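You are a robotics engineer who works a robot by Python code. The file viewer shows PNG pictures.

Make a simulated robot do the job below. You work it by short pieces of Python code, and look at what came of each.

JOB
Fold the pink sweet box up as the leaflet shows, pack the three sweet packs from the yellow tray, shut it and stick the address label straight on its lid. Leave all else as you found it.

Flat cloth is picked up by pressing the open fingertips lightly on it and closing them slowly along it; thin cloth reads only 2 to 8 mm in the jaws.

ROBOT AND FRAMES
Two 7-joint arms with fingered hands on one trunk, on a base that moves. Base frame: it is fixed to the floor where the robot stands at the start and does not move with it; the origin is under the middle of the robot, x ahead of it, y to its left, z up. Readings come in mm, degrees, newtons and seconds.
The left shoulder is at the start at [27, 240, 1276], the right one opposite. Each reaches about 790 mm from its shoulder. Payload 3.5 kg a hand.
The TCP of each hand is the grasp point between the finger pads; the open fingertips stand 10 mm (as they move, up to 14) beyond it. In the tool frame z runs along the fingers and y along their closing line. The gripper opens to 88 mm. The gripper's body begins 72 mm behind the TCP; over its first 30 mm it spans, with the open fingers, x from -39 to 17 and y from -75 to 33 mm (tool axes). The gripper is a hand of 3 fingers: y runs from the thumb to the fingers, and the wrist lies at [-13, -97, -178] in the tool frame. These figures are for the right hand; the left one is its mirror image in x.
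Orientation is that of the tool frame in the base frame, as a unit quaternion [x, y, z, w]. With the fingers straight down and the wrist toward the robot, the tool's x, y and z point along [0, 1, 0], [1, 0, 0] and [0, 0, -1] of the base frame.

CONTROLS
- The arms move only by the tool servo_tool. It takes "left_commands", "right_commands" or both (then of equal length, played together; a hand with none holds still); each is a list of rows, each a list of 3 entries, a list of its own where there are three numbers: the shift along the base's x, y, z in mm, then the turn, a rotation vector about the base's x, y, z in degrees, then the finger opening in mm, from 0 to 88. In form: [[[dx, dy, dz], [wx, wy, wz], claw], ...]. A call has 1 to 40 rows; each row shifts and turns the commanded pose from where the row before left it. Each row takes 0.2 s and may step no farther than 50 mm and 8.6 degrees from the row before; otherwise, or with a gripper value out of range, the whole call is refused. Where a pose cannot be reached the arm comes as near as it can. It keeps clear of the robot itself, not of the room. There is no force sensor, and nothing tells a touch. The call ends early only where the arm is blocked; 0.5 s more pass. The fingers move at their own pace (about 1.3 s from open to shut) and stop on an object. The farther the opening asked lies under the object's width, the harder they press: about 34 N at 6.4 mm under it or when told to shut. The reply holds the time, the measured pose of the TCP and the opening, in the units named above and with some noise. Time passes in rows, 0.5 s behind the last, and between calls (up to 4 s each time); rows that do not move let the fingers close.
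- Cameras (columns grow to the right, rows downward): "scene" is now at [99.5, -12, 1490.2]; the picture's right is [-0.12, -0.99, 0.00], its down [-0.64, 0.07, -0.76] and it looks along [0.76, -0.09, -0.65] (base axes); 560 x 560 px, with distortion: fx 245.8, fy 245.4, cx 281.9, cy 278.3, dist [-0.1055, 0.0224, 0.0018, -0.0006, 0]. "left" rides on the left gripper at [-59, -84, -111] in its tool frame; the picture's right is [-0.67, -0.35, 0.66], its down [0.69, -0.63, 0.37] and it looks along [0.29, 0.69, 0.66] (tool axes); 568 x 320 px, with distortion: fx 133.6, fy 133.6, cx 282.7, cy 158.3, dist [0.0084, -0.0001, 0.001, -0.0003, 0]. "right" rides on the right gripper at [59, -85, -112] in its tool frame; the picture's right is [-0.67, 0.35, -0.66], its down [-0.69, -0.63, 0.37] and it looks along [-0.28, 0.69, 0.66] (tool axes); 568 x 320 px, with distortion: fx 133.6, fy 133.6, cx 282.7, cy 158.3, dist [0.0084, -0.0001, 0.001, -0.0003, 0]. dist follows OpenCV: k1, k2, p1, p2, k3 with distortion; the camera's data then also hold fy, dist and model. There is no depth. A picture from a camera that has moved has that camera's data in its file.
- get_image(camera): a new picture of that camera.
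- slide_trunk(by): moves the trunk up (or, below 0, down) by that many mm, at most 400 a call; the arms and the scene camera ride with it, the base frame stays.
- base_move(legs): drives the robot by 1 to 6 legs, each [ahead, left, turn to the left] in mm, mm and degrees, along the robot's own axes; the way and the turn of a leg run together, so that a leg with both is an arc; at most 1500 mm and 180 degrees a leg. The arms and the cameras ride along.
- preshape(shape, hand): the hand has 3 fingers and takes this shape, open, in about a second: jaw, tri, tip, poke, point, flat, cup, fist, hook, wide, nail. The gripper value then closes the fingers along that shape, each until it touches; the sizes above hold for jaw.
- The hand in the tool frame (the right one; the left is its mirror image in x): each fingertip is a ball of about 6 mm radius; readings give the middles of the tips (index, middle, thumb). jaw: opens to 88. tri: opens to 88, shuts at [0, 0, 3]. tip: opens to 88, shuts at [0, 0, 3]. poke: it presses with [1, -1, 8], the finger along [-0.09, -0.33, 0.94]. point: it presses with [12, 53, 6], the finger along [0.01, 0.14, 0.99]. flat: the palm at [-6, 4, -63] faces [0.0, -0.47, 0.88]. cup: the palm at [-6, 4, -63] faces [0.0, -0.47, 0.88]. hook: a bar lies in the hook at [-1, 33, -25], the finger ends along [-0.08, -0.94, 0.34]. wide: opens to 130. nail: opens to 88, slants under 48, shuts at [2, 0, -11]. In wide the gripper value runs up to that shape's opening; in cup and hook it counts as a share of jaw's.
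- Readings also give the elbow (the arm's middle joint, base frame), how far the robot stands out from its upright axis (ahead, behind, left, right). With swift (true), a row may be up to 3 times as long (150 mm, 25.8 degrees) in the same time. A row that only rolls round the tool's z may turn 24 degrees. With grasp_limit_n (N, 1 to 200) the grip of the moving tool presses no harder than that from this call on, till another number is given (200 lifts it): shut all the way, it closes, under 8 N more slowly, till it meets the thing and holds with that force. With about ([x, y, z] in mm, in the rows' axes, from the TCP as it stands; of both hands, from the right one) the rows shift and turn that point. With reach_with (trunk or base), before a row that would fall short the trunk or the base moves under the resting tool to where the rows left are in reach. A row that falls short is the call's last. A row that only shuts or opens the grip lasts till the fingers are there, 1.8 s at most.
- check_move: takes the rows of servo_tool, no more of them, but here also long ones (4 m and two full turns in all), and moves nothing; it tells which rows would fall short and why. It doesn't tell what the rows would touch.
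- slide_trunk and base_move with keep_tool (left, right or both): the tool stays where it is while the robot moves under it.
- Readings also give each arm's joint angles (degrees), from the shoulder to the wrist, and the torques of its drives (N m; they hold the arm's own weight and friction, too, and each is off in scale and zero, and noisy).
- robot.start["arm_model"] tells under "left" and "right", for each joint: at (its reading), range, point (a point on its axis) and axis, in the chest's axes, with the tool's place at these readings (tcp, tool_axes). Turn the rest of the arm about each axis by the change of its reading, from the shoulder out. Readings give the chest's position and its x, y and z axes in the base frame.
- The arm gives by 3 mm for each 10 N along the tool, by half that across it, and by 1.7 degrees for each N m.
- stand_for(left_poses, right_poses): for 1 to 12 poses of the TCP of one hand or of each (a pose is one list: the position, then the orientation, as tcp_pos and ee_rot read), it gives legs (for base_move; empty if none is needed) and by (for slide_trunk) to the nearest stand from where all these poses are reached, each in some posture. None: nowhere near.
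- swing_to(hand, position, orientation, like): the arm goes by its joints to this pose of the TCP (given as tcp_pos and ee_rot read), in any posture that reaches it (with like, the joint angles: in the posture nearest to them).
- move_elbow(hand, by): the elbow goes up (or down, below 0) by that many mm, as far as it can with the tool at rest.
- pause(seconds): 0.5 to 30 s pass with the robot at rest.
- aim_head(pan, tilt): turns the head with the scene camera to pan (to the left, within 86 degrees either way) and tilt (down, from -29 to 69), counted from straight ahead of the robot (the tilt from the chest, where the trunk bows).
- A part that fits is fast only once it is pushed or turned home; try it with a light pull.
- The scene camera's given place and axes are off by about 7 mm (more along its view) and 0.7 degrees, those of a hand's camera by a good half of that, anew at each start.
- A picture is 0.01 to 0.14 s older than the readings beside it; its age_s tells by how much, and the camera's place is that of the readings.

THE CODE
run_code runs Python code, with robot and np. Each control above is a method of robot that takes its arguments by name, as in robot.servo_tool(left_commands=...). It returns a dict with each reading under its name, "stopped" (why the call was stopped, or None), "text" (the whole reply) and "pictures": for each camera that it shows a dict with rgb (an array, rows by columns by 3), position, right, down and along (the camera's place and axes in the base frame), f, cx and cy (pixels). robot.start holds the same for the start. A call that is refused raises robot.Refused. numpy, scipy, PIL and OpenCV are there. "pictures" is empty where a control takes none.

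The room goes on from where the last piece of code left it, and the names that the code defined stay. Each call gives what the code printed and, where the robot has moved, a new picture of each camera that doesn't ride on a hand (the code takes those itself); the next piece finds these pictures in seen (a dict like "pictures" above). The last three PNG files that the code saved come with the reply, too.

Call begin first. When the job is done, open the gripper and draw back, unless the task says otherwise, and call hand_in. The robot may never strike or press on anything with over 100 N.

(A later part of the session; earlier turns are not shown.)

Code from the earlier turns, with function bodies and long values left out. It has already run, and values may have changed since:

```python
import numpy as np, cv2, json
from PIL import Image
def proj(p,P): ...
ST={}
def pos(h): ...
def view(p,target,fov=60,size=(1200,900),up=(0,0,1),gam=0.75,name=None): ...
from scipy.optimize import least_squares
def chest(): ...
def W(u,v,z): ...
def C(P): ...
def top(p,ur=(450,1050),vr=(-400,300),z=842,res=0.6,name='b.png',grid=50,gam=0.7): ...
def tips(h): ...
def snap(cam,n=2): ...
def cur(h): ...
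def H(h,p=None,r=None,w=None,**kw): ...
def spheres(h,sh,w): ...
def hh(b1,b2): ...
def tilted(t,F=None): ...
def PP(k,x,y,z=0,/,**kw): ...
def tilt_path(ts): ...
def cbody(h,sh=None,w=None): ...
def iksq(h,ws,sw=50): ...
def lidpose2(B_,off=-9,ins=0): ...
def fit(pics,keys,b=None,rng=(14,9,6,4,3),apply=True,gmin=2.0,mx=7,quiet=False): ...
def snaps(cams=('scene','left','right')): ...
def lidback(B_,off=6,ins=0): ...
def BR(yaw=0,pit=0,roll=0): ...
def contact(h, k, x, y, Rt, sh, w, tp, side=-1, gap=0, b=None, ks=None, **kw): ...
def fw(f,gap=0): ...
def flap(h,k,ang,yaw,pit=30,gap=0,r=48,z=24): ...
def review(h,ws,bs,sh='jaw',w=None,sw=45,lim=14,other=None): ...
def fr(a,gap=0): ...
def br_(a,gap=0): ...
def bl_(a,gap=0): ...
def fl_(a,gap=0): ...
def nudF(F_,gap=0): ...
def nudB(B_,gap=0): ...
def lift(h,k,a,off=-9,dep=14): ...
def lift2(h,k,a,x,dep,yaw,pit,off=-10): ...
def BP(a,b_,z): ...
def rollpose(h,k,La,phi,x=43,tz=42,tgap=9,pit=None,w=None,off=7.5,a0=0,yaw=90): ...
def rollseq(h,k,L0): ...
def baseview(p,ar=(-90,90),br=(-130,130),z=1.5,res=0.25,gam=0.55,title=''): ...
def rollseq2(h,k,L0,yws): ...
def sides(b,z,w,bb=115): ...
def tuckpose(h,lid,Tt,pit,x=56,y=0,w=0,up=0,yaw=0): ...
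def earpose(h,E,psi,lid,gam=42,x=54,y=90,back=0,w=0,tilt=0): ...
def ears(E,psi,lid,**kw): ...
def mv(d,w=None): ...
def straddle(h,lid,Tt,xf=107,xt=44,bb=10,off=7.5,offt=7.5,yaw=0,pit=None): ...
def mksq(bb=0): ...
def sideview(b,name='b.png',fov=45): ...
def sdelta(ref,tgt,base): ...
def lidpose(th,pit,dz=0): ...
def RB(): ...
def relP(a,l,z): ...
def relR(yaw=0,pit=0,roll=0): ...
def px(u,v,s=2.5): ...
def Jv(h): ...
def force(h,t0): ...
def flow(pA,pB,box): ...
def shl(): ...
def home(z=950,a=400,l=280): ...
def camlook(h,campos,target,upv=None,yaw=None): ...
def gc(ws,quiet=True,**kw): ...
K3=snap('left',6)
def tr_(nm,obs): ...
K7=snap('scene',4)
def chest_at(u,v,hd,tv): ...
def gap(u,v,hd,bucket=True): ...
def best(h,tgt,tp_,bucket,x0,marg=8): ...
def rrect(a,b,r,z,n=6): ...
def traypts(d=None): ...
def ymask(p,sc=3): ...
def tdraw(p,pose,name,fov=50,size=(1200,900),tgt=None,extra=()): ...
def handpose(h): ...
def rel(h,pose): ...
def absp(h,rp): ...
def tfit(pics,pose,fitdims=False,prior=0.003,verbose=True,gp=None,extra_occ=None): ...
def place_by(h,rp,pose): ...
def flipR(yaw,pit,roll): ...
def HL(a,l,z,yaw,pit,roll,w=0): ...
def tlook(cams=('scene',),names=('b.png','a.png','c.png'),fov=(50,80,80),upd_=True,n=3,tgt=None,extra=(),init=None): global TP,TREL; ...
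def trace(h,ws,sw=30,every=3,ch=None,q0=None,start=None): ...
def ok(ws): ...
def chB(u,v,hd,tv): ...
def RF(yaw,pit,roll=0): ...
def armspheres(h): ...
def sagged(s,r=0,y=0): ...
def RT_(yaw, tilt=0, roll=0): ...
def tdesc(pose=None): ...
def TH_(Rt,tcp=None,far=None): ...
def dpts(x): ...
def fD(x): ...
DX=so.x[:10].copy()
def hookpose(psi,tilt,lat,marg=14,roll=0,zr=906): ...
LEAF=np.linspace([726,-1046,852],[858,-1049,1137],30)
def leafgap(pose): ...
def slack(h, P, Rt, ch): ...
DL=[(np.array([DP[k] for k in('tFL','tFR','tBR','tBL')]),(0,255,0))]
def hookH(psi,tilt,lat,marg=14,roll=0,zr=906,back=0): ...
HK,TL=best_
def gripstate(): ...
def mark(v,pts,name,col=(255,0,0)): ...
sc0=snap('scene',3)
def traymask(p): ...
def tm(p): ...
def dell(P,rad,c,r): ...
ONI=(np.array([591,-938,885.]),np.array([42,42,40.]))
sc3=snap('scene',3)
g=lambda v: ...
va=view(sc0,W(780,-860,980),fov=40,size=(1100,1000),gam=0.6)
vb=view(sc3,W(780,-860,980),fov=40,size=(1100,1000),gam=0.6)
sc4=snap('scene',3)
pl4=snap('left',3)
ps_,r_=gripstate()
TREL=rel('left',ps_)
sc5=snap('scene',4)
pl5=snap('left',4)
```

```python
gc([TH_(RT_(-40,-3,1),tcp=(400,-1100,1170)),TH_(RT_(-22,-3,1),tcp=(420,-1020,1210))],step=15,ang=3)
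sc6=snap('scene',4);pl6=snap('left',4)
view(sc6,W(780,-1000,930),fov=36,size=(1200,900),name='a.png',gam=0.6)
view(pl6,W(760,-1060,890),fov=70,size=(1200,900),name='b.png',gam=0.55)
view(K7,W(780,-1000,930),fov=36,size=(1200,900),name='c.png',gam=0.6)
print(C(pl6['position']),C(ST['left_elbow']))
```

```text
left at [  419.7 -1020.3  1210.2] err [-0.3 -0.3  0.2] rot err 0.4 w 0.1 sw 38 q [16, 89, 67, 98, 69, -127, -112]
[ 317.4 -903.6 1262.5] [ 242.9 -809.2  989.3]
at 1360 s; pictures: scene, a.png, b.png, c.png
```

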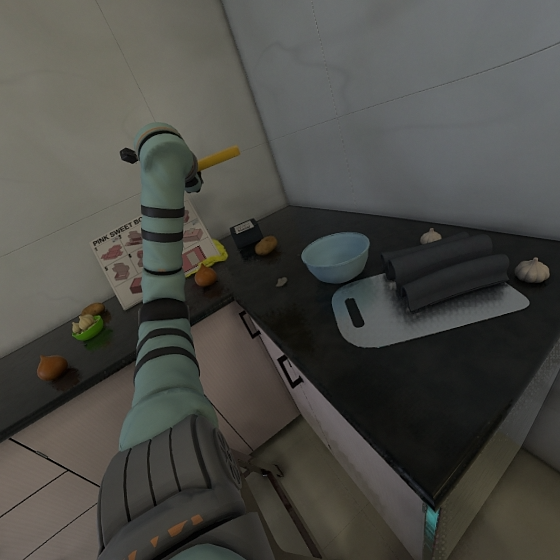

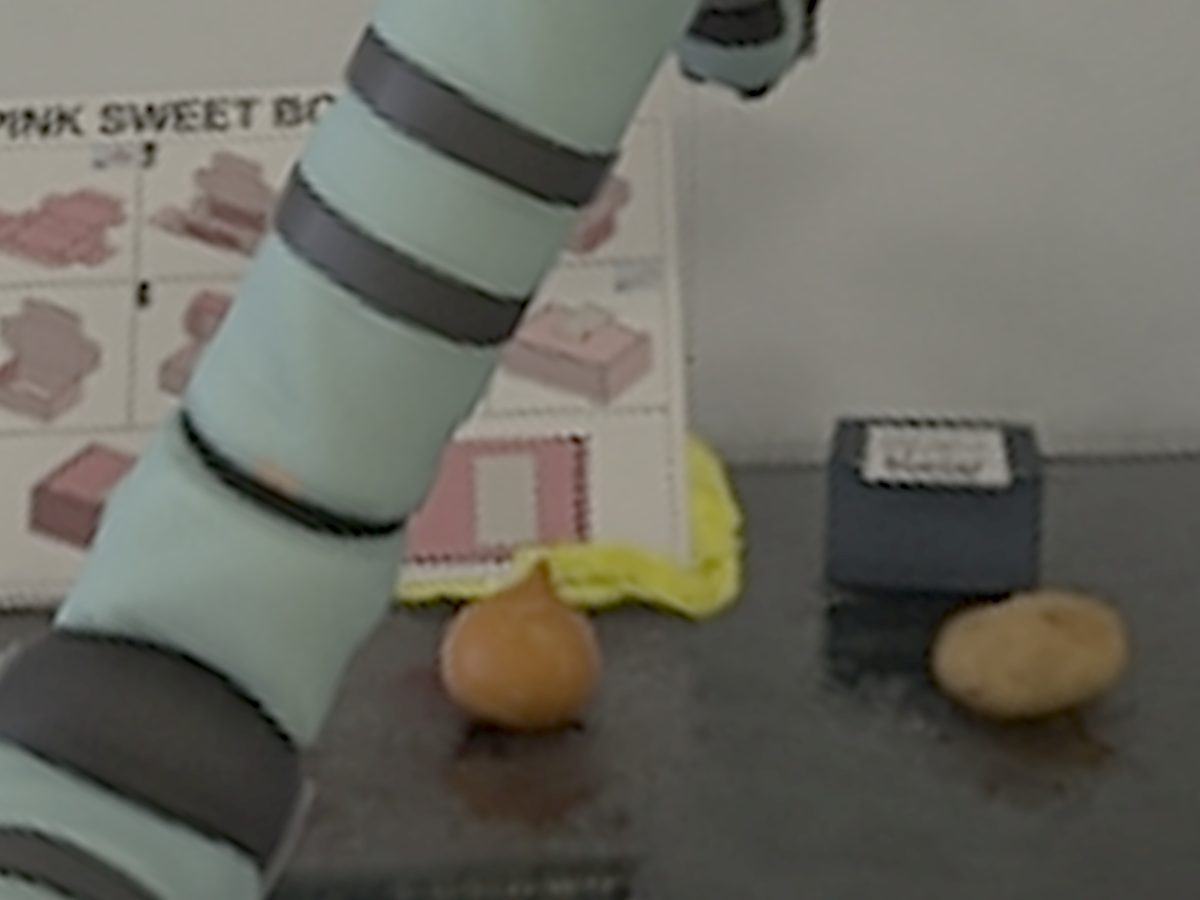

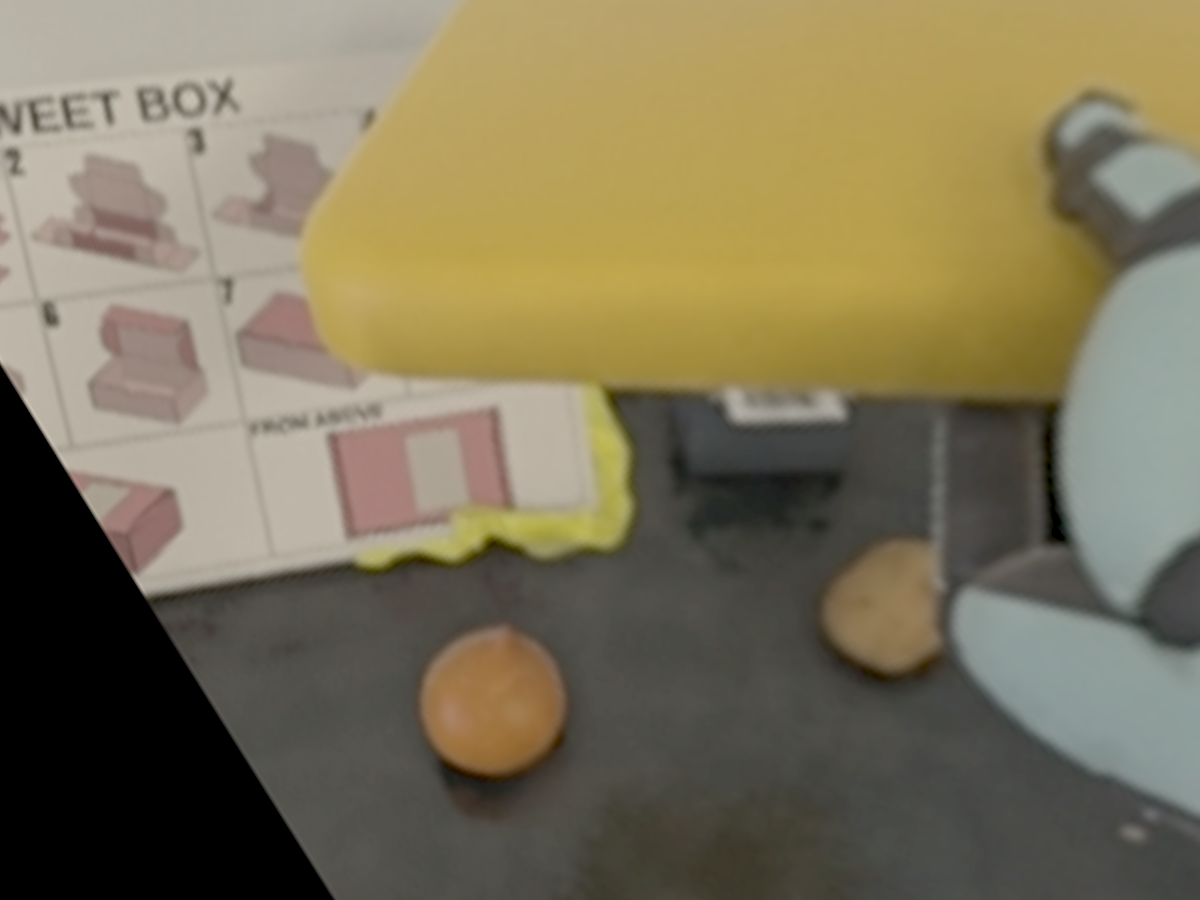

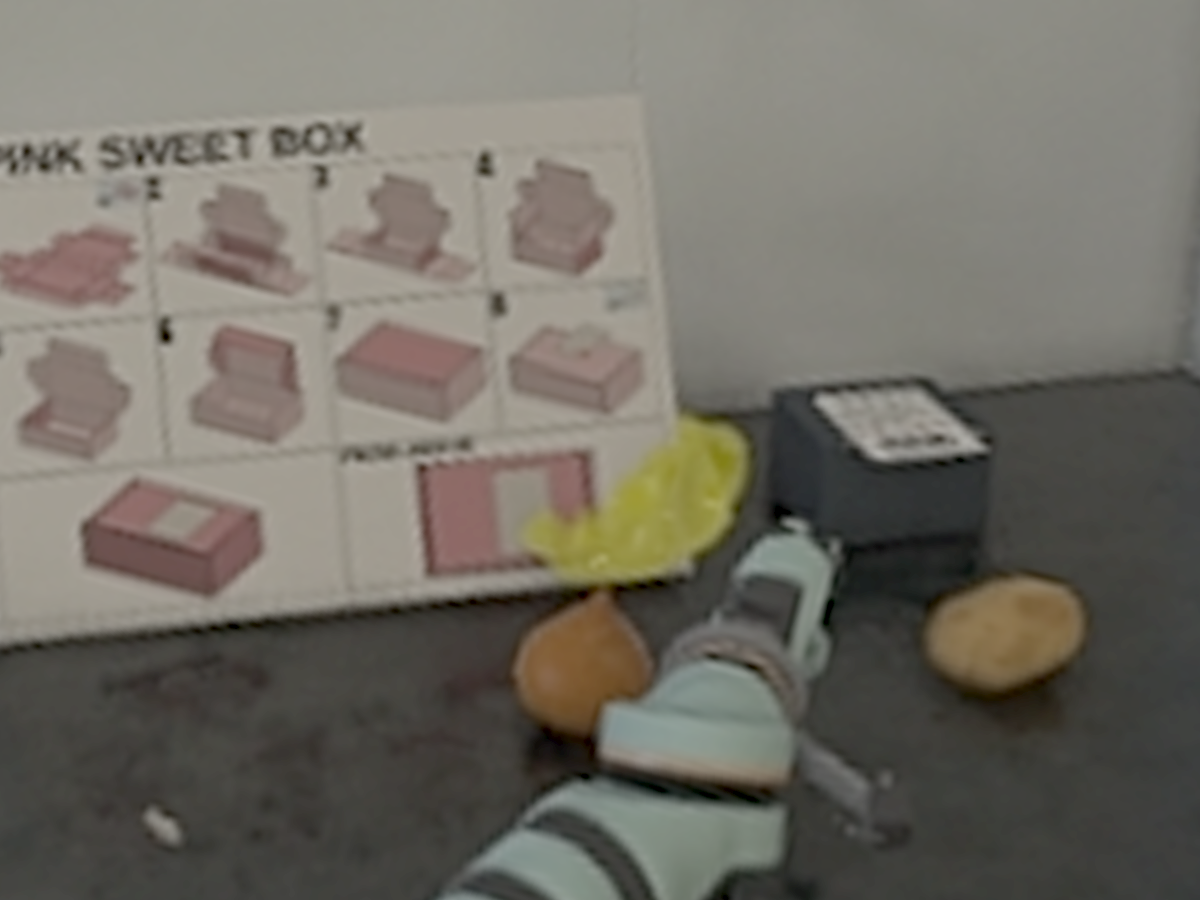

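```python
print(DL if len(str(DL))<1500 else type(DL))
V1=view(sc6,W(790,-1200,890),fov=12,size=(1000,800),name='a.png',gam=0.55)
V2=view(pl5,W(760,-1200,890),fov=30,size=(1000,800),name='b.png',gam=0.55)
V3=view(pl6,W(760,-1200,890),fov=24,size=(1000,800),name='c.png',gam=0.55)
```

```text
[(array([[  763.3, -1145.6,   923.3],
       [  760.2, -1263. ,   923.3],
       [  863.9, -1265.8,   923.3],
       [  867. , -1148.3,   923.3]]), (0, 255, 0))]
at 1360 s; pictures: a.png, b.png, c.png
```

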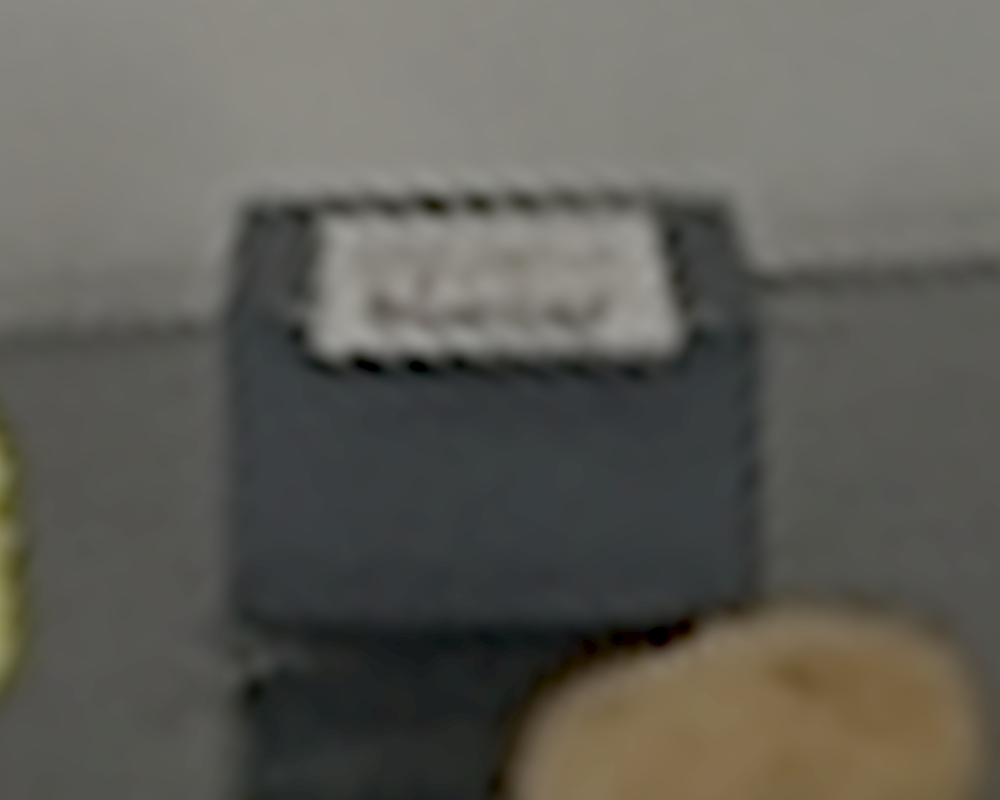

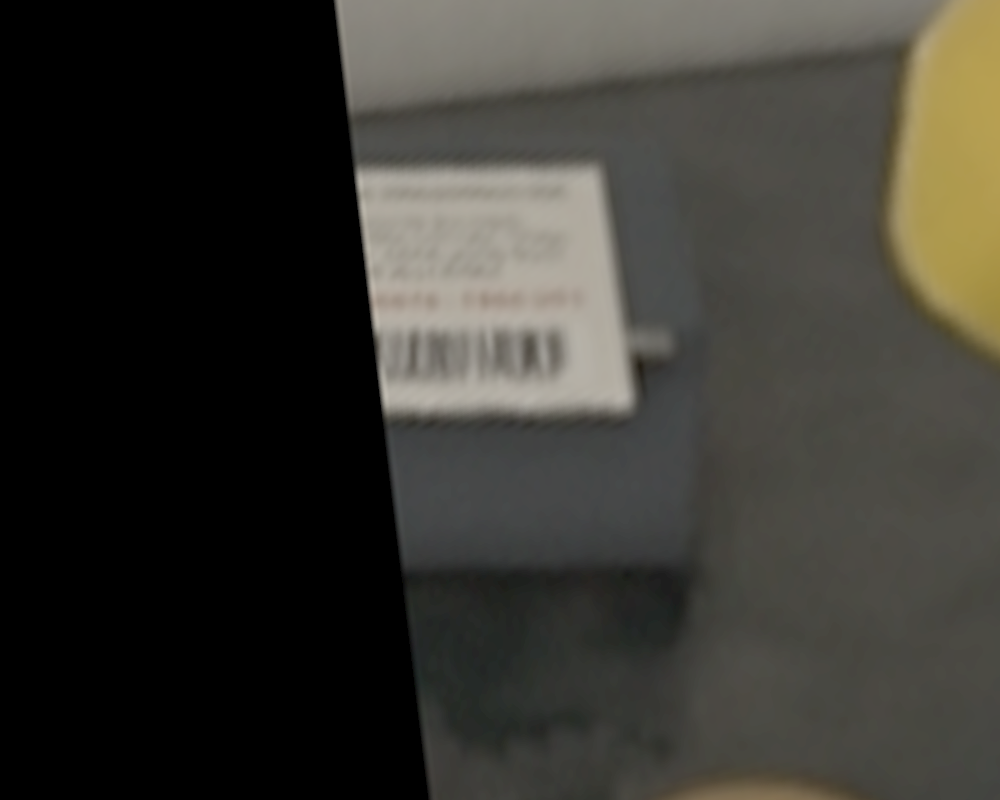

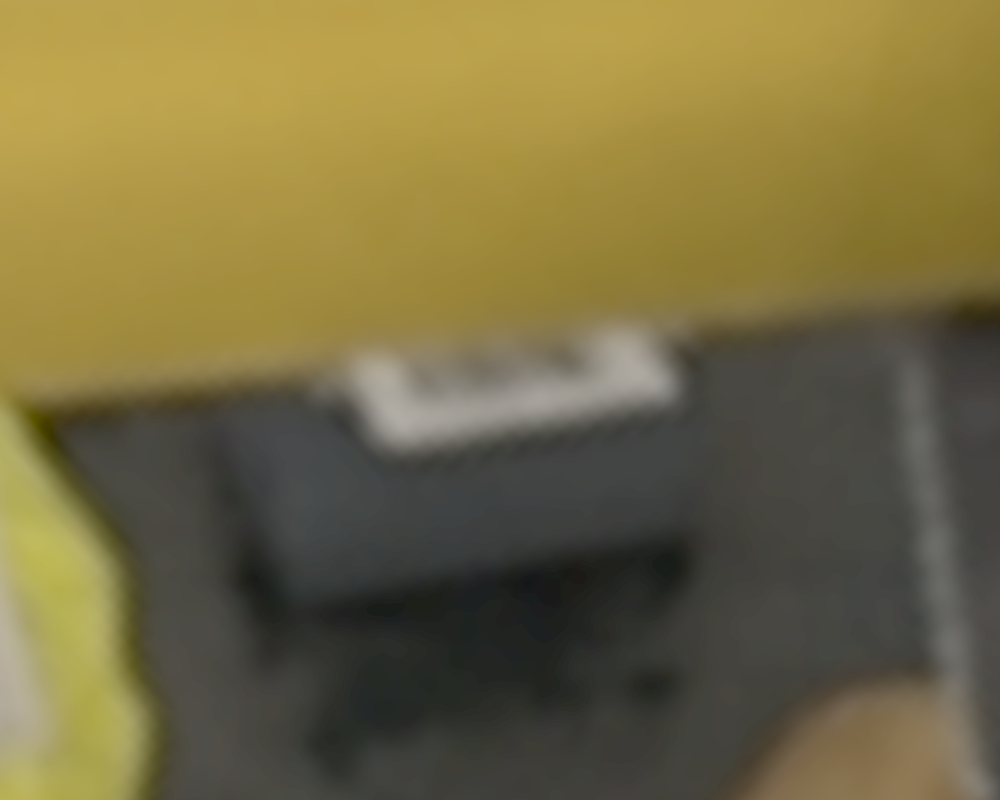

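```python
def dfit(obs,x0,free=(0,1,2)):
    x0=np.array(x0,float);free=list(free)
    def f(y):
        x=x0.copy();x[free]=y;D=dpts(x);r=[]
        for v_,d_ in obs:
            for k,uv in d_.items():
                P_=W(*D[k]);r+=list((proj(v_,P_[None])[0]-uv)*np.linalg.norm(P_-v_['position'])/v_['f'])
        return np.array(r)
    s=least_squares(f,x0[free]);x=x0.copy();x[free]=s.x;print(x.round(1),'res mm',s.fun.round(1).tolist());return x
DX1=dfit([(V1,dict(tBL=(240,205),tBR=(728,198),FL=(305,357),FR=(687,354),bFL=(238,625))),(V2,dict(BR=(603,163),FR=(637,412),bFR=(690,568))),(V3,dict(FL=(380,452),FR=(684,398),bFL=(290,603),bFR=(690,538)))],DX)
DP=dpts(DX1);print({k:v.round() for k,v in DP.items()})
ch=chest()
for pit in (90,98,105):
  for yw in (-17,-28):
    for tg in ([640,-1140,922],[640,-1160,922]):
        s_,q_=slack('left',W(*tg),RF(yw,pit),ch);print(pit,yw,tg,round(s_),q_.round())
```

```text
[  741.9 -1184.8   -16.1   103.7   117.5   923.3   -32.9   112.4    78.4     2.1] res mm [1.1, 0.2, 1.2, 1.2, 3.0, 1.7, -0.0, 1.8, -0.3, 2.5, -0.8, 3.8, 0.1, 0.6, -0.4, -0.0, -0.6, -1.1, -2.0, -1.5, -1.6, 1.2, -0.7, -3.3]
{'tBL': array([  858., -1157.,   923.]), 'tBR': array([  825., -1270.,   923.]), 'tFL': array([  758., -1128.,   923.]), 'tFR': array([  726., -1241.,   923.]), 'bFL': array([  758., -1128.,   850.]), 'bFR': array([  726., -1241.,   850.]), 'bBL': array([  858., -1157.,   850.]), 'BL': array([  829., -1169.,   924.]), 'BR': array([  807., -1245.,   924.]), 'FL': array([  721., -1138.,   922.]), 'FR': array([  699., -1213.,   922.])}
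90 -17 [640, -1140, 922] -22 [  76.   80.    5.   11.   31.  -56. -142.]
90 -17 [640, -1160, 922] -32 [  80.   76.   40.   11.   -6.  -56. -145.]
90 -28 [640, -1140, 922] -15 [  71.   83.   11.   10.   44.  -53. -163.]
90 -28 [640, -1160, 922] -25 [  75.   80.   23.   11.   29.  -54. -162.]
98 -17 [640, -1140, 922] -9 [  74.   77.   32.   11.   -1.  -45. -144.]
98 -17 [640, -1160, 922] -20 [  76.   75.   37.   11.   -9.  -45. -143.]
98 -28 [640, -1140, 922] -2 [  72.   87.  -61.   11.  103.  -34. -161.]
98 -28 [640, -1160, 922] -12 [  74.   85.  -57.   11.   95.  -35. -157.]
105 -17 [640, -1140, 922] -2 [  70.   75.   31.   11.   -7.  -35. -140.]
105 -17 [640, -1160, 922] -12 [  73.   74.   31.   11.  -11.  -36. -137.]
105 -28 [640, -1140, 922] 5 [  66.   84.  -37.   11.   79.  -26. -160.]
105 -28 [640, -1160, 922] -4 [  74.   85.  -78.   11.  106.  -22. -155.]
at 1360 s; pictures: none, as the robot has not moved
```

```python
a=top(pl6,(500,900),(-1300,-860),z=868,res=0.6,name=None);b=top(pl5,(500,900),(-1300,-860),z=875,res=0.6,name=None)
Image.fromarray(np.hstack([a,b])).save('a.png')
a=top(sc6,(500,900),(-1300,-860),z=868,res=0.6,name=None);b=top(K3,(500,900),(-1300,-860),z=875,res=0.6,name=None)
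Image.fromarray(np.hstack([a,b])).save('b.png')
```

```text
at 1360 s; pictures: a.png, b.png
```

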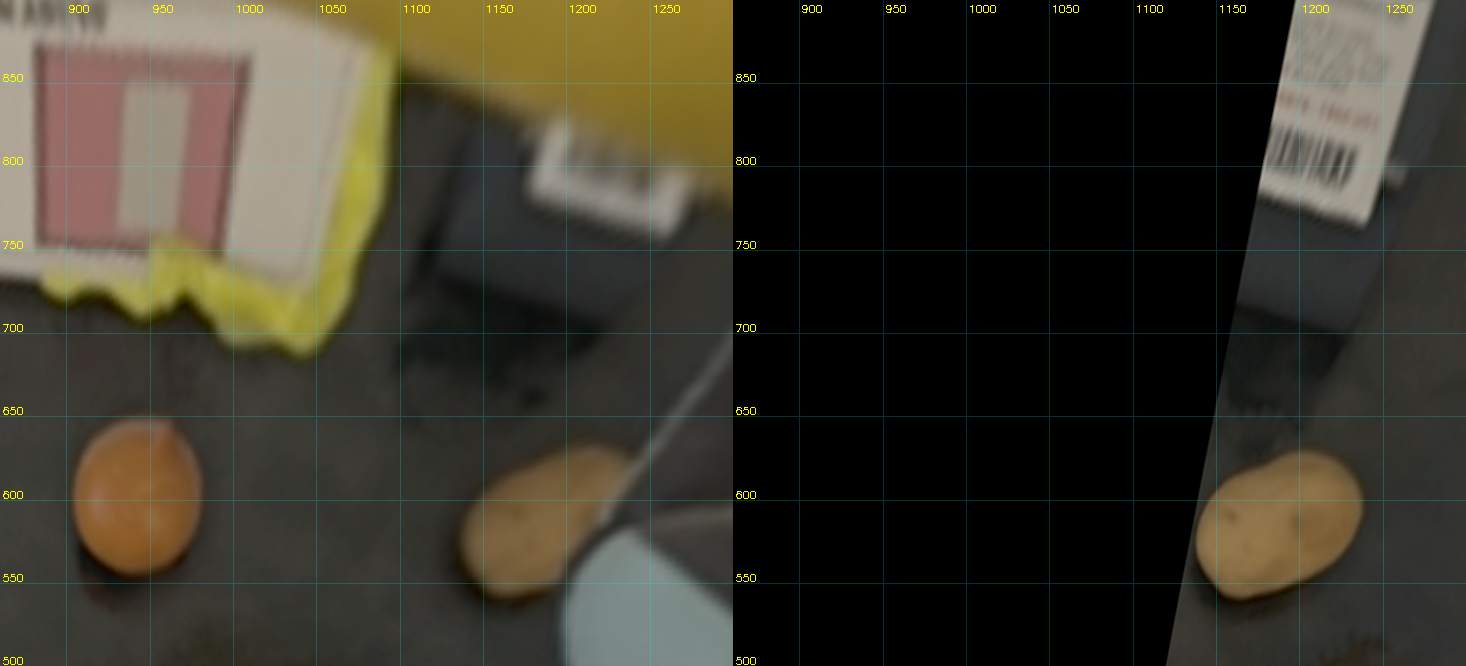

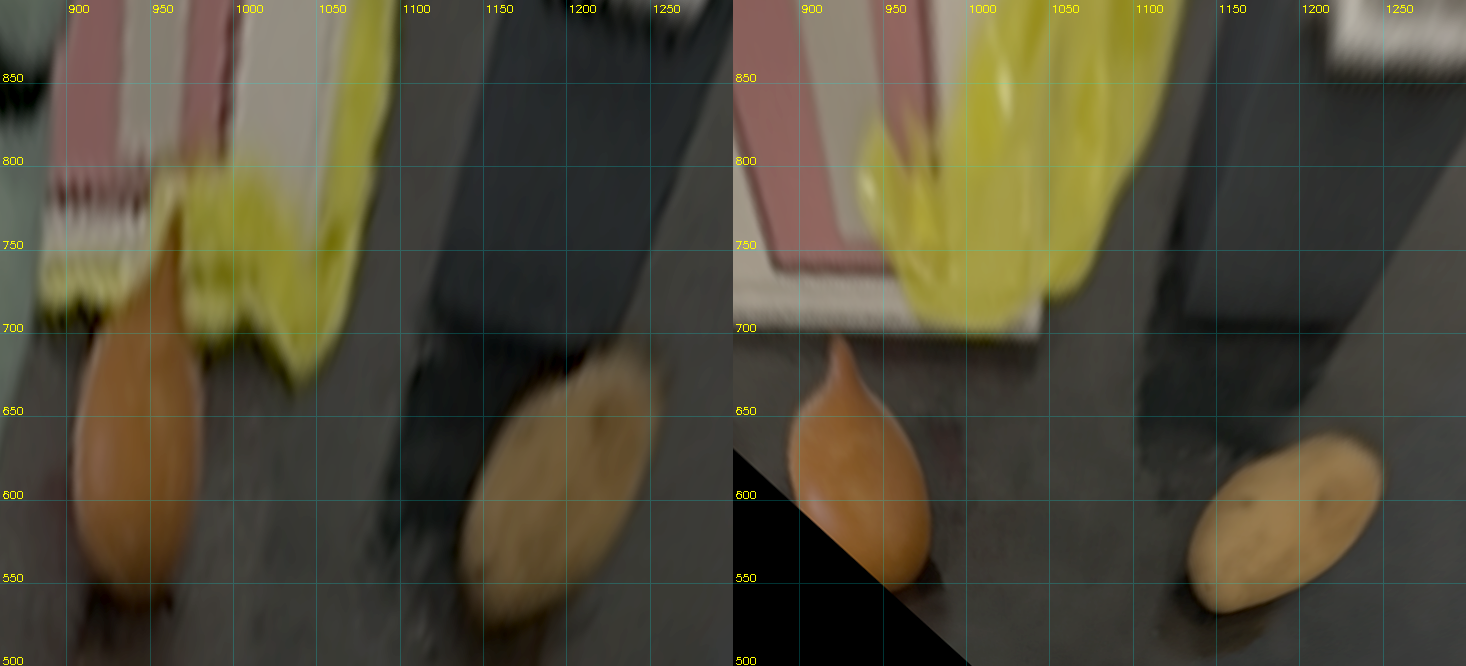

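```python
POT=(np.array([585,-1188,877.]),np.array([40,50,29.]))
def hook2(psi=-18,tilt=9,lat=14,marg=14,roll=0,zr=902,d=(0,0)):
    pose,far=hookpose(psi,tilt,lat,marg,roll,zr);pose=(pose[0],pose[1]+np.r_[d,0]);P,Rh_=place_by('left',TREL,pose);return H('left',P,Rh_,0),pose,P,Rh_
SP,SR,SN=spheres('left','jaw',0)
for d in [(0,0),(-30,14),(-60,28),(-90,42),(-106,50)]:
    w_,pose,P,Rh_=hook2(d=d)
    PP_=np.array(P)+C(Rh_.apply(SP));TPt=pose[0].apply(traypts())+pose[1]
    print(d,np.round(P),'hand-pot %.0f'%dell(PP_,SR,*POT).min(),'tray-pot %.0f'%dell(TPt,0,*POT).min(),'tray-onion %.0f'%dell(TPt,0,*ONI).min());tdesc(pose)
w_,pose,P,Rh_=hook2()
print('disp in tray',pose[0].inv().apply(np.array([DP[k] for k in('tBL','tBR','tFL','tFR')])-pose[1]).round())
print(ok([TH_(RT_(-22,-3,0),tcp=(480,-1100,1080)),hook2(tilt=2,zr=952)[0],hook2()[0],hook2(d=(-106,50))[0]]))
```

```text
(0, 0) [  576. -1175.   962.] hand-pot 22 tray-pot 94 tray-onion 88
yaw,tilt,roll [-18.   9.   0.] far rim mid [843.0, -1261.0, 902.0] farL [874.0, -1147.0, 903.0] farR [801.0, -1372.0, 903.0] nearL [579.0, -1051.0, 952.0] nearR [506.0, -1276.0, 952.0]
(-30, 14) [  546. -1161.   962.] hand-pot 40 tray-pot 108 tray-onion 79
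yaw,tilt,roll [-18.   9.   0.] far rim mid [813.0, -1247.0, 902.0] farL [844.0, -1133.0, 903.0] farR [771.0, -1358.0, 903.0] nearL [549.0, -1037.0, 952.0] nearR [476.0, -1262.0, 952.0]
(-60, 28) [  516. -1147.   962.] hand-pot 63 tray-pot 123 tray-onion 78
yaw,tilt,roll [-18.   9.   0.] far rim mid [783.0, -1233.0, 902.0] farL [814.0, -1119.0, 903.0] farR [741.0, -1344.0, 903.0] nearL [519.0, -1023.0, 952.0] nearR [446.0, -1248.0, 952.0]
(-90, 42) [  486. -1133.   962.] hand-pot 90 tray-pot 136 tray-onion 86
yaw,tilt,roll [-18.   9.   0.] far rim mid [753.0, -1219.0, 902.0] farL [784.0, -1105.0, 903.0] farR [711.0, -1330.0, 903.0] nearL [489.0, -1009.0, 952.0] nearR [416.0, -1234.0, 952.0]
(-106, 50) [  470. -1125.   962.] hand-pot 105 tray-pot 120 tray-onion 94
yaw,tilt,roll [-18.   9.   0.] far rim mid [737.0, -1211.0, 902.0] farL [768.0, -1097.0, 903.0] farR [695.0, -1322.0, 903.0] nearL [473.0, -1001.0, 952.0] nearR [400.0, -1226.0, 952.0]
disp in tray [[-103. -142.    1.]
 [  14. -145.    0.]
 [-100.  -39.   17.]
 [  17.  -43.   16.]]
OK
at 1360 s; pictures: scene
```

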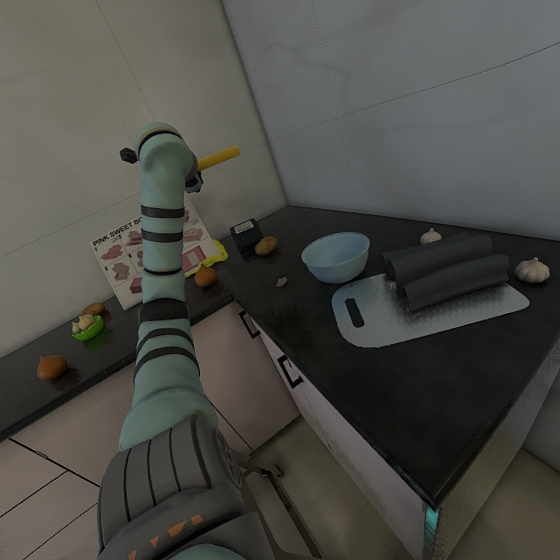

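```python
HK2=dict(psi=-21,lat=13,marg=15)
gc([TH_(RT_(-22,-3,0),tcp=(480,-1100,1080)),hook2(tilt=3,zr=950,**HK2)[0]],step=15,ang=3)
DL=[(np.array([DP[k] for k in('tFL','tFR','tBR','tBL')]),(0,255,0))]
ps=tlook(('scene','left'),extra=DL,fov=(35,100,80),upd_=True);tdesc()
print('disp in tray',TP[0].inv().apply(np.array([DP[k] for k in('tBL','tBR','tFL','tFR')])-TP[1]).round())
```

```text
left at [  576.6 -1161.4   981.2] err [-0.3  0.5  0.6] rot err 0.3 w 0.1 sw 67 q [35, 88, 12, 54, 45, -64, -121]
tray t [  690.5 -1207.1   977.9] euler ZYX [-111.8    0.2  176.5] res 0.17 n [45, 93] 
sag [-18.2  -3.1  -4.7] tips in tray [[-4.1, 119.6, 7.0], [9.1, 120.6, 8.3], [1.1, 122.9, -2.9]] zmin 949
yaw,tilt,roll [-21.8   3.5   0.2] far rim mid [840.0, -1267.0, 949.0] farL [879.0, -1155.0, 950.0] farR [791.0, -1374.0, 949.0] nearL [588.0, -1039.0, 969.0] nearR [500.0, -1258.0, 968.0]
disp in tray [[-108. -140.   47.]
 [   9. -151.   45.]
 [ -98.  -37.   53.]
 [  19.  -48.   52.]]
at 1365 s; pictures: scene, b.png, a.png
```

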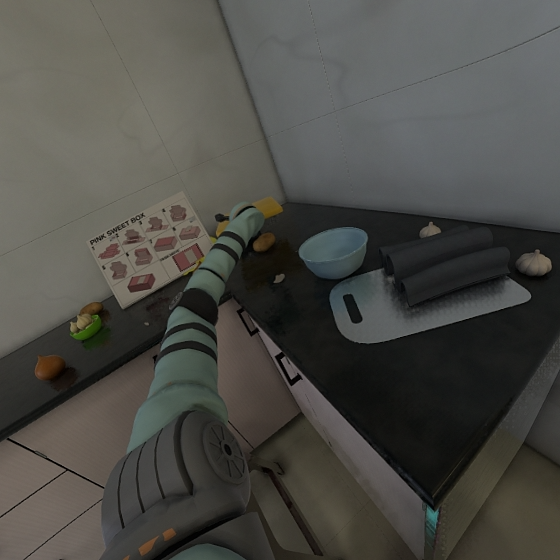

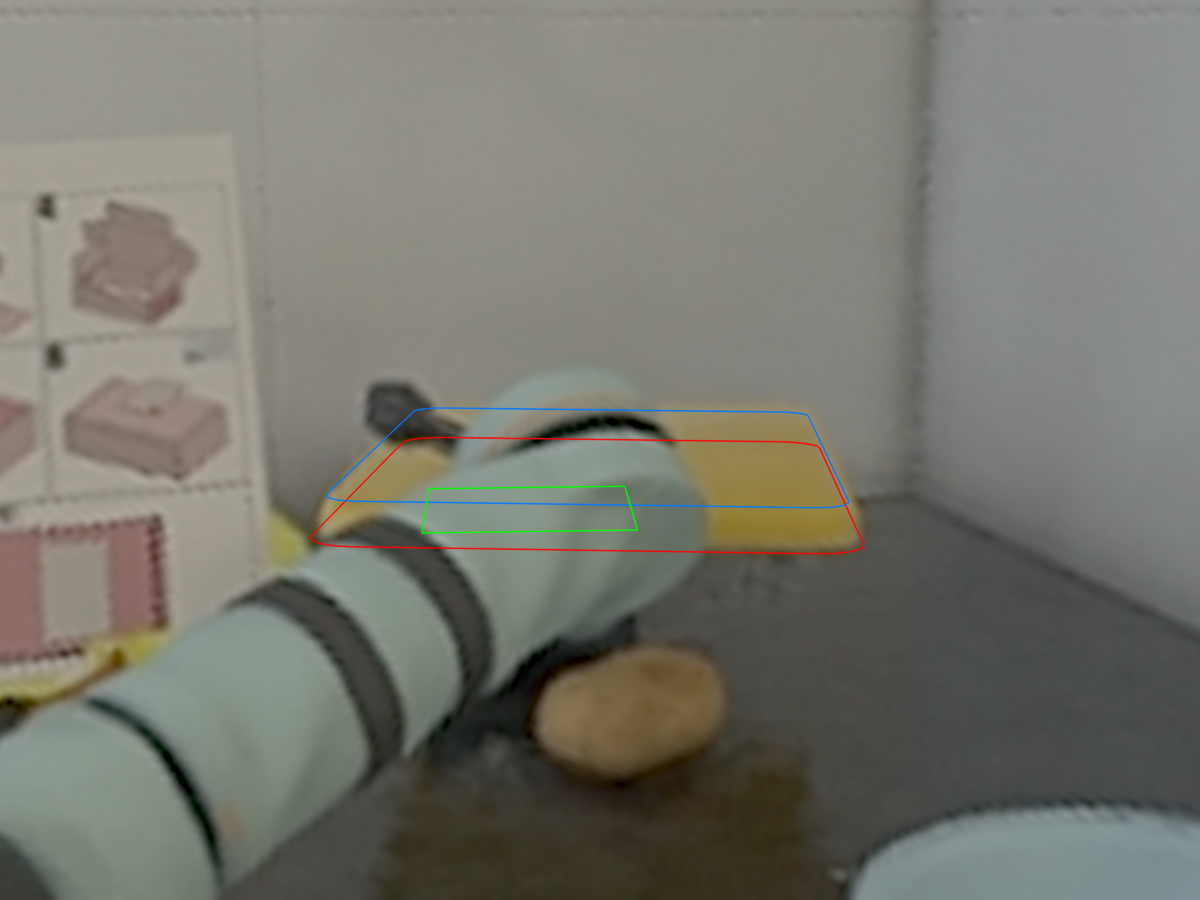

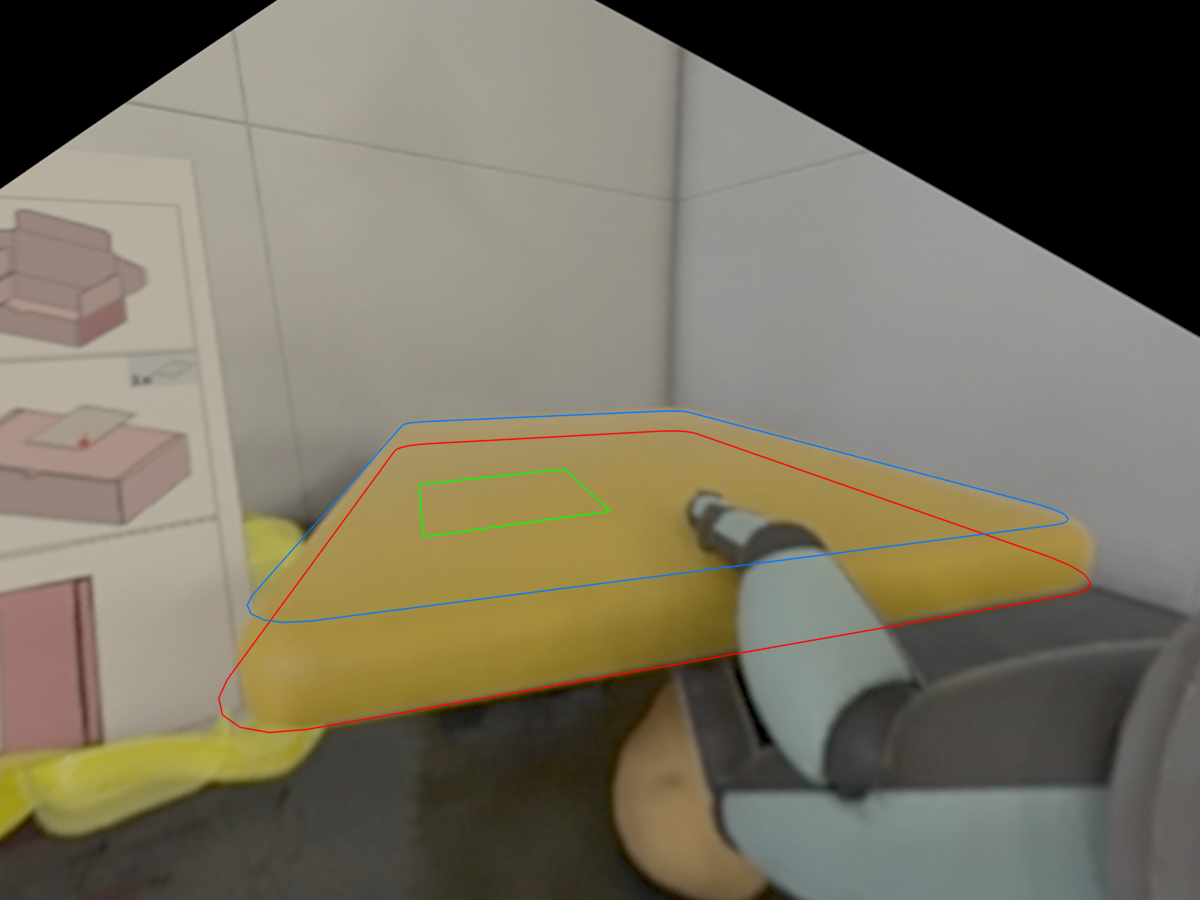

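```python
HK2=dict(psi=-21,lat=16,marg=19)
gc([hook2(tilt=4,zr=942,**HK2)[0]],step=6,ang=1,verbose=False)
for tl,zr in ((7,920),(8.5,908),(9,902)):
    gc([hook2(tilt=tl,zr=zr,**HK2)[0]],step=5,ang=1,verbose=False)
    ps_,r_=gripstate();print(zr,r_,end=' ');tdesc(ps_)
t0=np.array(ST['left_joint torques'])
sc7=snap('scene',3);pl7=snap('left',3)
view(sc7,W(780,-1000,930),fov=40,size=(1200,900),name='a.png',gam=0.6)
view(pl7,W(720,-1130,890),fov=110,size=(1200,900),name='b.png',gam=0.55)
print(tm(pl7))
```

```text
920 [ 0.5  0.4 -0.4] yaw,tilt,roll [-21.5   6.7  -0.4] far rim mid [849.0, -1263.0, 922.0] farL [887.0, -1151.0, 922.0] farR [801.0, -1371.0, 923.0] nearL [597.0, -1037.0, 958.0] nearR [511.0, -1257.0, 960.0]
908 [ 0.1  0.1 -0.6] yaw,tilt,roll [-21.4   8.3  -0.6] far rim mid [850.0, -1262.0, 908.0] farL [888.0, -1150.0, 908.0] farR [802.0, -1370.0, 910.0] nearL [599.0, -1037.0, 953.0] nearR [513.0, -1256.0, 955.0]
902 [ 0.7 -0.7  0. ] yaw,tilt,roll [-20.6   8.1  -0.2] far rim mid [852.0, -1260.0, 905.0] farL [888.0, -1148.0, 906.0] farR [806.0, -1369.0, 906.0] nearL [597.0, -1039.0, 950.0] nearR [515.0, -1260.0, 951.0]
(array([302.1, 157.4]), array([ 210,   73,  155,  175, 9351], dtype=int32))
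at 1368 s; pictures: scene, a.png, b.png
```

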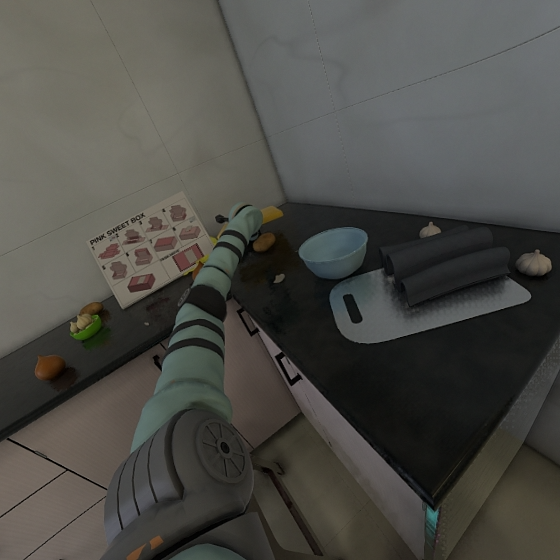

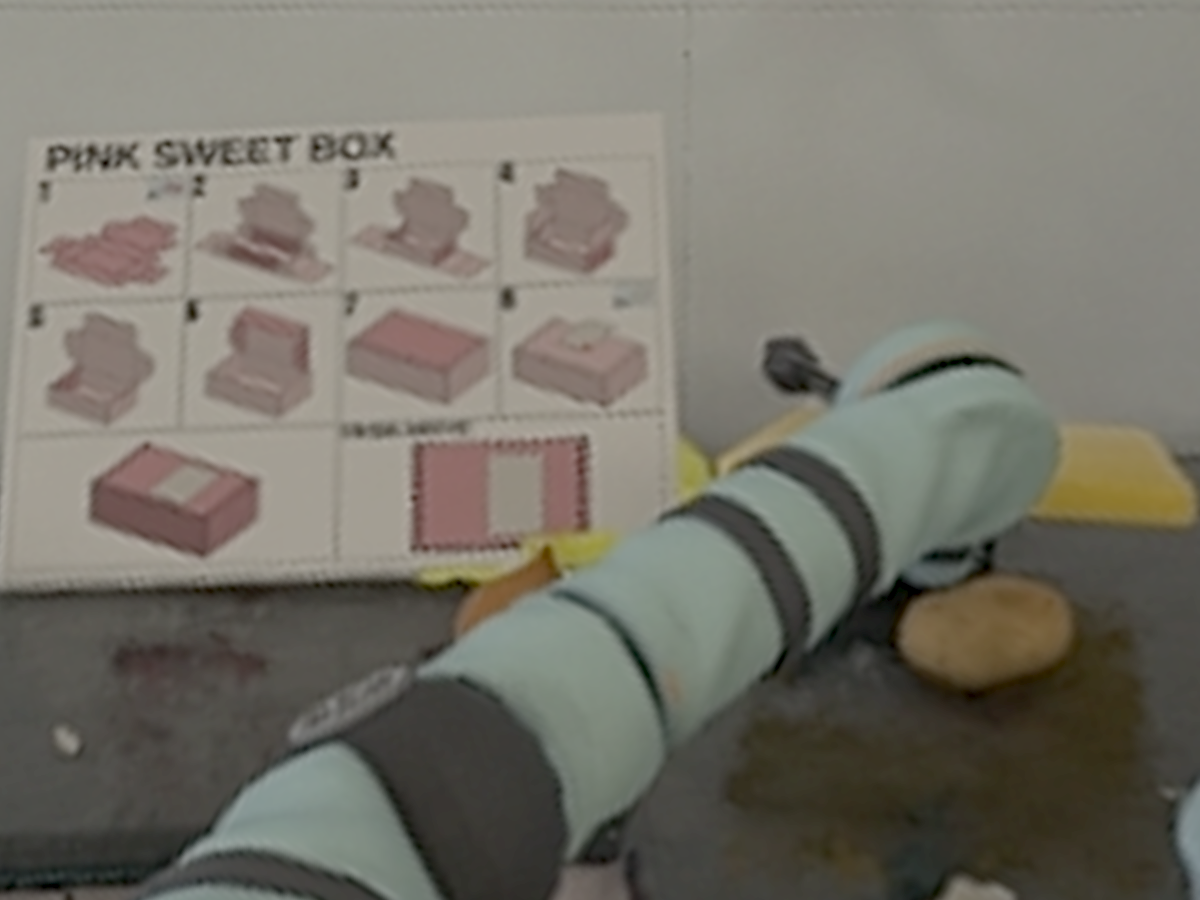

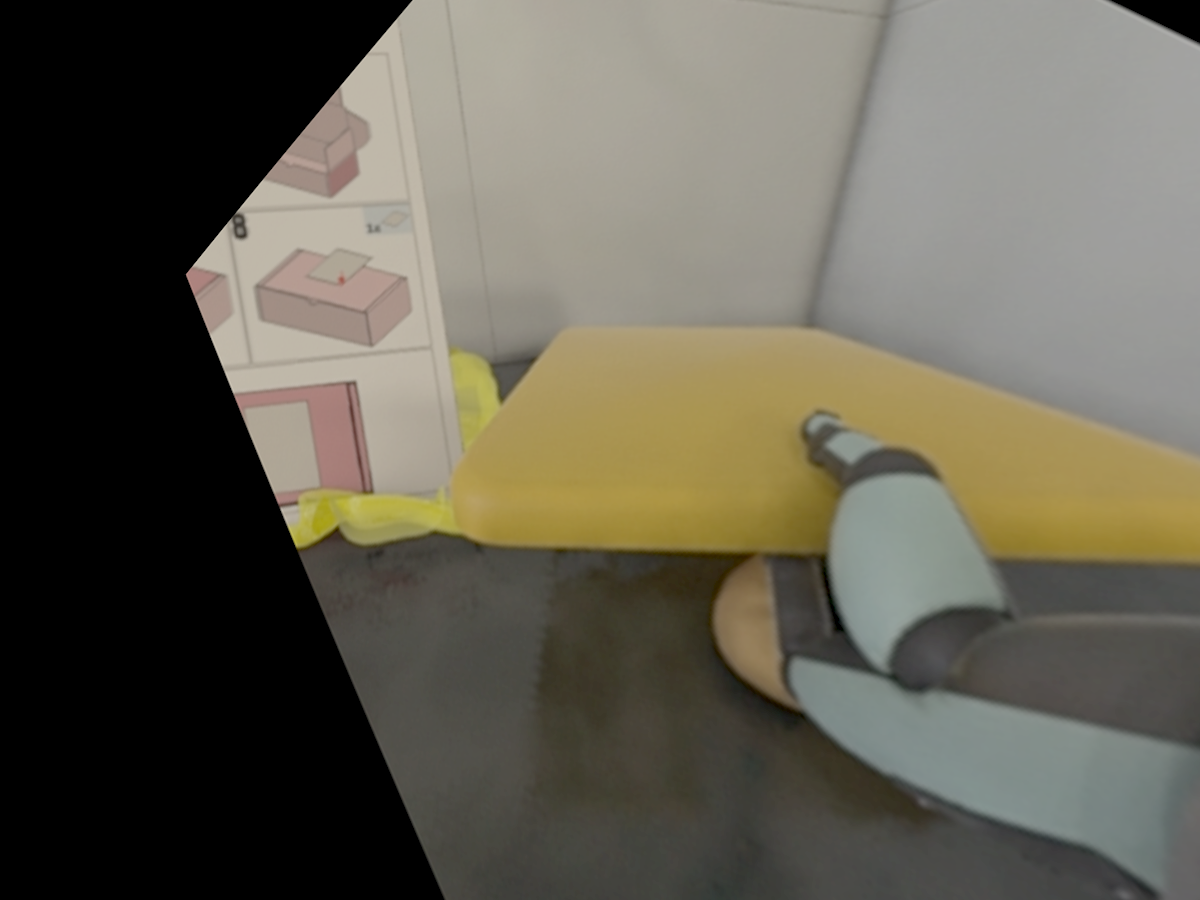

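```python
def leafshift(pa,pb):
    g=lambda p:cv2.cvtColor(view(p,W(800,-800,1040),fov=14,size=(400,240),gam=1)['rgb'],cv2.COLOR_RGB2GRAY).astype(np.float32)
    (dx,dy),_=cv2.phaseCorrelate(cv2.GaussianBlur(g(pa),(0,0),3),cv2.GaussianBlur(g(pb),(0,0),3),cv2.createHanningWindow((400,240),cv2.CV_32F))
    return np.round(np.array([dx,dy])*1030/1629,1)
d0=np.array([-14,5.4]);dd=np.array([-96,54.])
gc(hook2(d=d0,zr=902.5,**HK2)[0],verbose=False,step=4)
for k in (0.1,0.2,0.35,0.5,0.65):
    gc(hook2(d=d0+k*dd,zr=902.5,**HK2)[0],verbose=False,step=3)
    e=C(pos('left'))-cur('left');f=force('left',t0)
    ps_,r_=gripstate();s_=snap('scene',1)
    print(k,'err',e.round(1),'F',f.round(1),'rot',r_,'leaf',leafshift(sc7,s_),'elb',C(ST['left_elbow']));tdesc(ps_)
    if np.linalg.norm(e[:2])>6 or np.abs(r_).max()>5: break
sc8=snap('scene',3);pl8=snap('left',3)
view(sc8,W(780,-1000,930),fov=40,size=(1200,900),name='a.png',gam=0.6)
view(pl8,W(720,-1130,890),fov=110,size=(1200,900),name='b.png',gam=0.55)
```

```text
0.1 err [ 1.8 -0.7  0.2] F [-4.8  4.   1.4] rot [1.6 1.  0.3] leaf [0. 1.] elb [ 235.8 -846.1  956.3]
yaw,tilt,roll [-22.3   7.3   0.2] far rim mid [828.0, -1259.0, 909.0] farL [868.0, -1148.0, 910.0] farR [778.0, -1366.0, 909.0] nearL [580.0, -1030.0, 950.0] nearR [490.0, -1248.0, 949.0]
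0.2 err [2.2 0.1 0.1] F [-5.5  5.9  1.3] rot [ 1.9  2.2 -0.2] leaf [-0.   0.4] elb [ 237.6 -838.5  953.7]
yaw,tilt,roll [-23.4   7.1   0. ] far rim mid [816.0, -1258.0, 911.0] farL [858.0, -1148.0, 912.0] farR [764.0, -1365.0, 912.0] nearL [572.0, -1024.0, 950.0] nearR [478.0, -1241.0, 950.0]
0.35 err [ 3.  -0.6 -1.7] F [-6.1  5.6  1.2] rot [ 2.4  3.1 -0.1] leaf [-0.9 -0.3] elb [ 242.  -821.2  947.1]
yaw,tilt,roll [-24.3   6.6   0.4] far rim mid [801.0, -1256.0, 913.0] farL [844.0, -1146.0, 915.0] farR [747.0, -1361.0, 913.0] nearL [560.0, -1018.0, 951.0] nearR [463.0, -1233.0, 949.0]
0.5 err [2.  0.5 0. ] F [-6.3  6.6  1. ] rot [ 2.7  4.  -0.1] leaf [-0.9 -0.2] elb [ 241.6 -809.   936.9]
yaw,tilt,roll [-25.4   6.3   0.4] far rim mid [783.0, -1251.0, 915.0] farL [829.0, -1142.0, 916.0] farR [728.0, -1355.0, 914.0] nearL [547.0, -1009.0, 951.0] nearR [446.0, -1222.0, 949.0]
0.65 err [ 2.7  0.3 -1. ] F [-6.3  6.9  1.2] rot [3.1 5.5 0.5] leaf [-1.  -0.1] elb [ 241.8 -797.6  929.2]
yaw,tilt,roll [-26.5   6.2   1.4] far rim mid [768.0, -1248.0, 914.0] farL [815.0, -1140.0, 918.0] farR [710.0, -1351.0, 912.0] nearL [536.0, -1001.0, 951.0] nearR [430.0, -1212.0, 946.0]
at 1376 s; pictures: scene, a.png, b.png
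```

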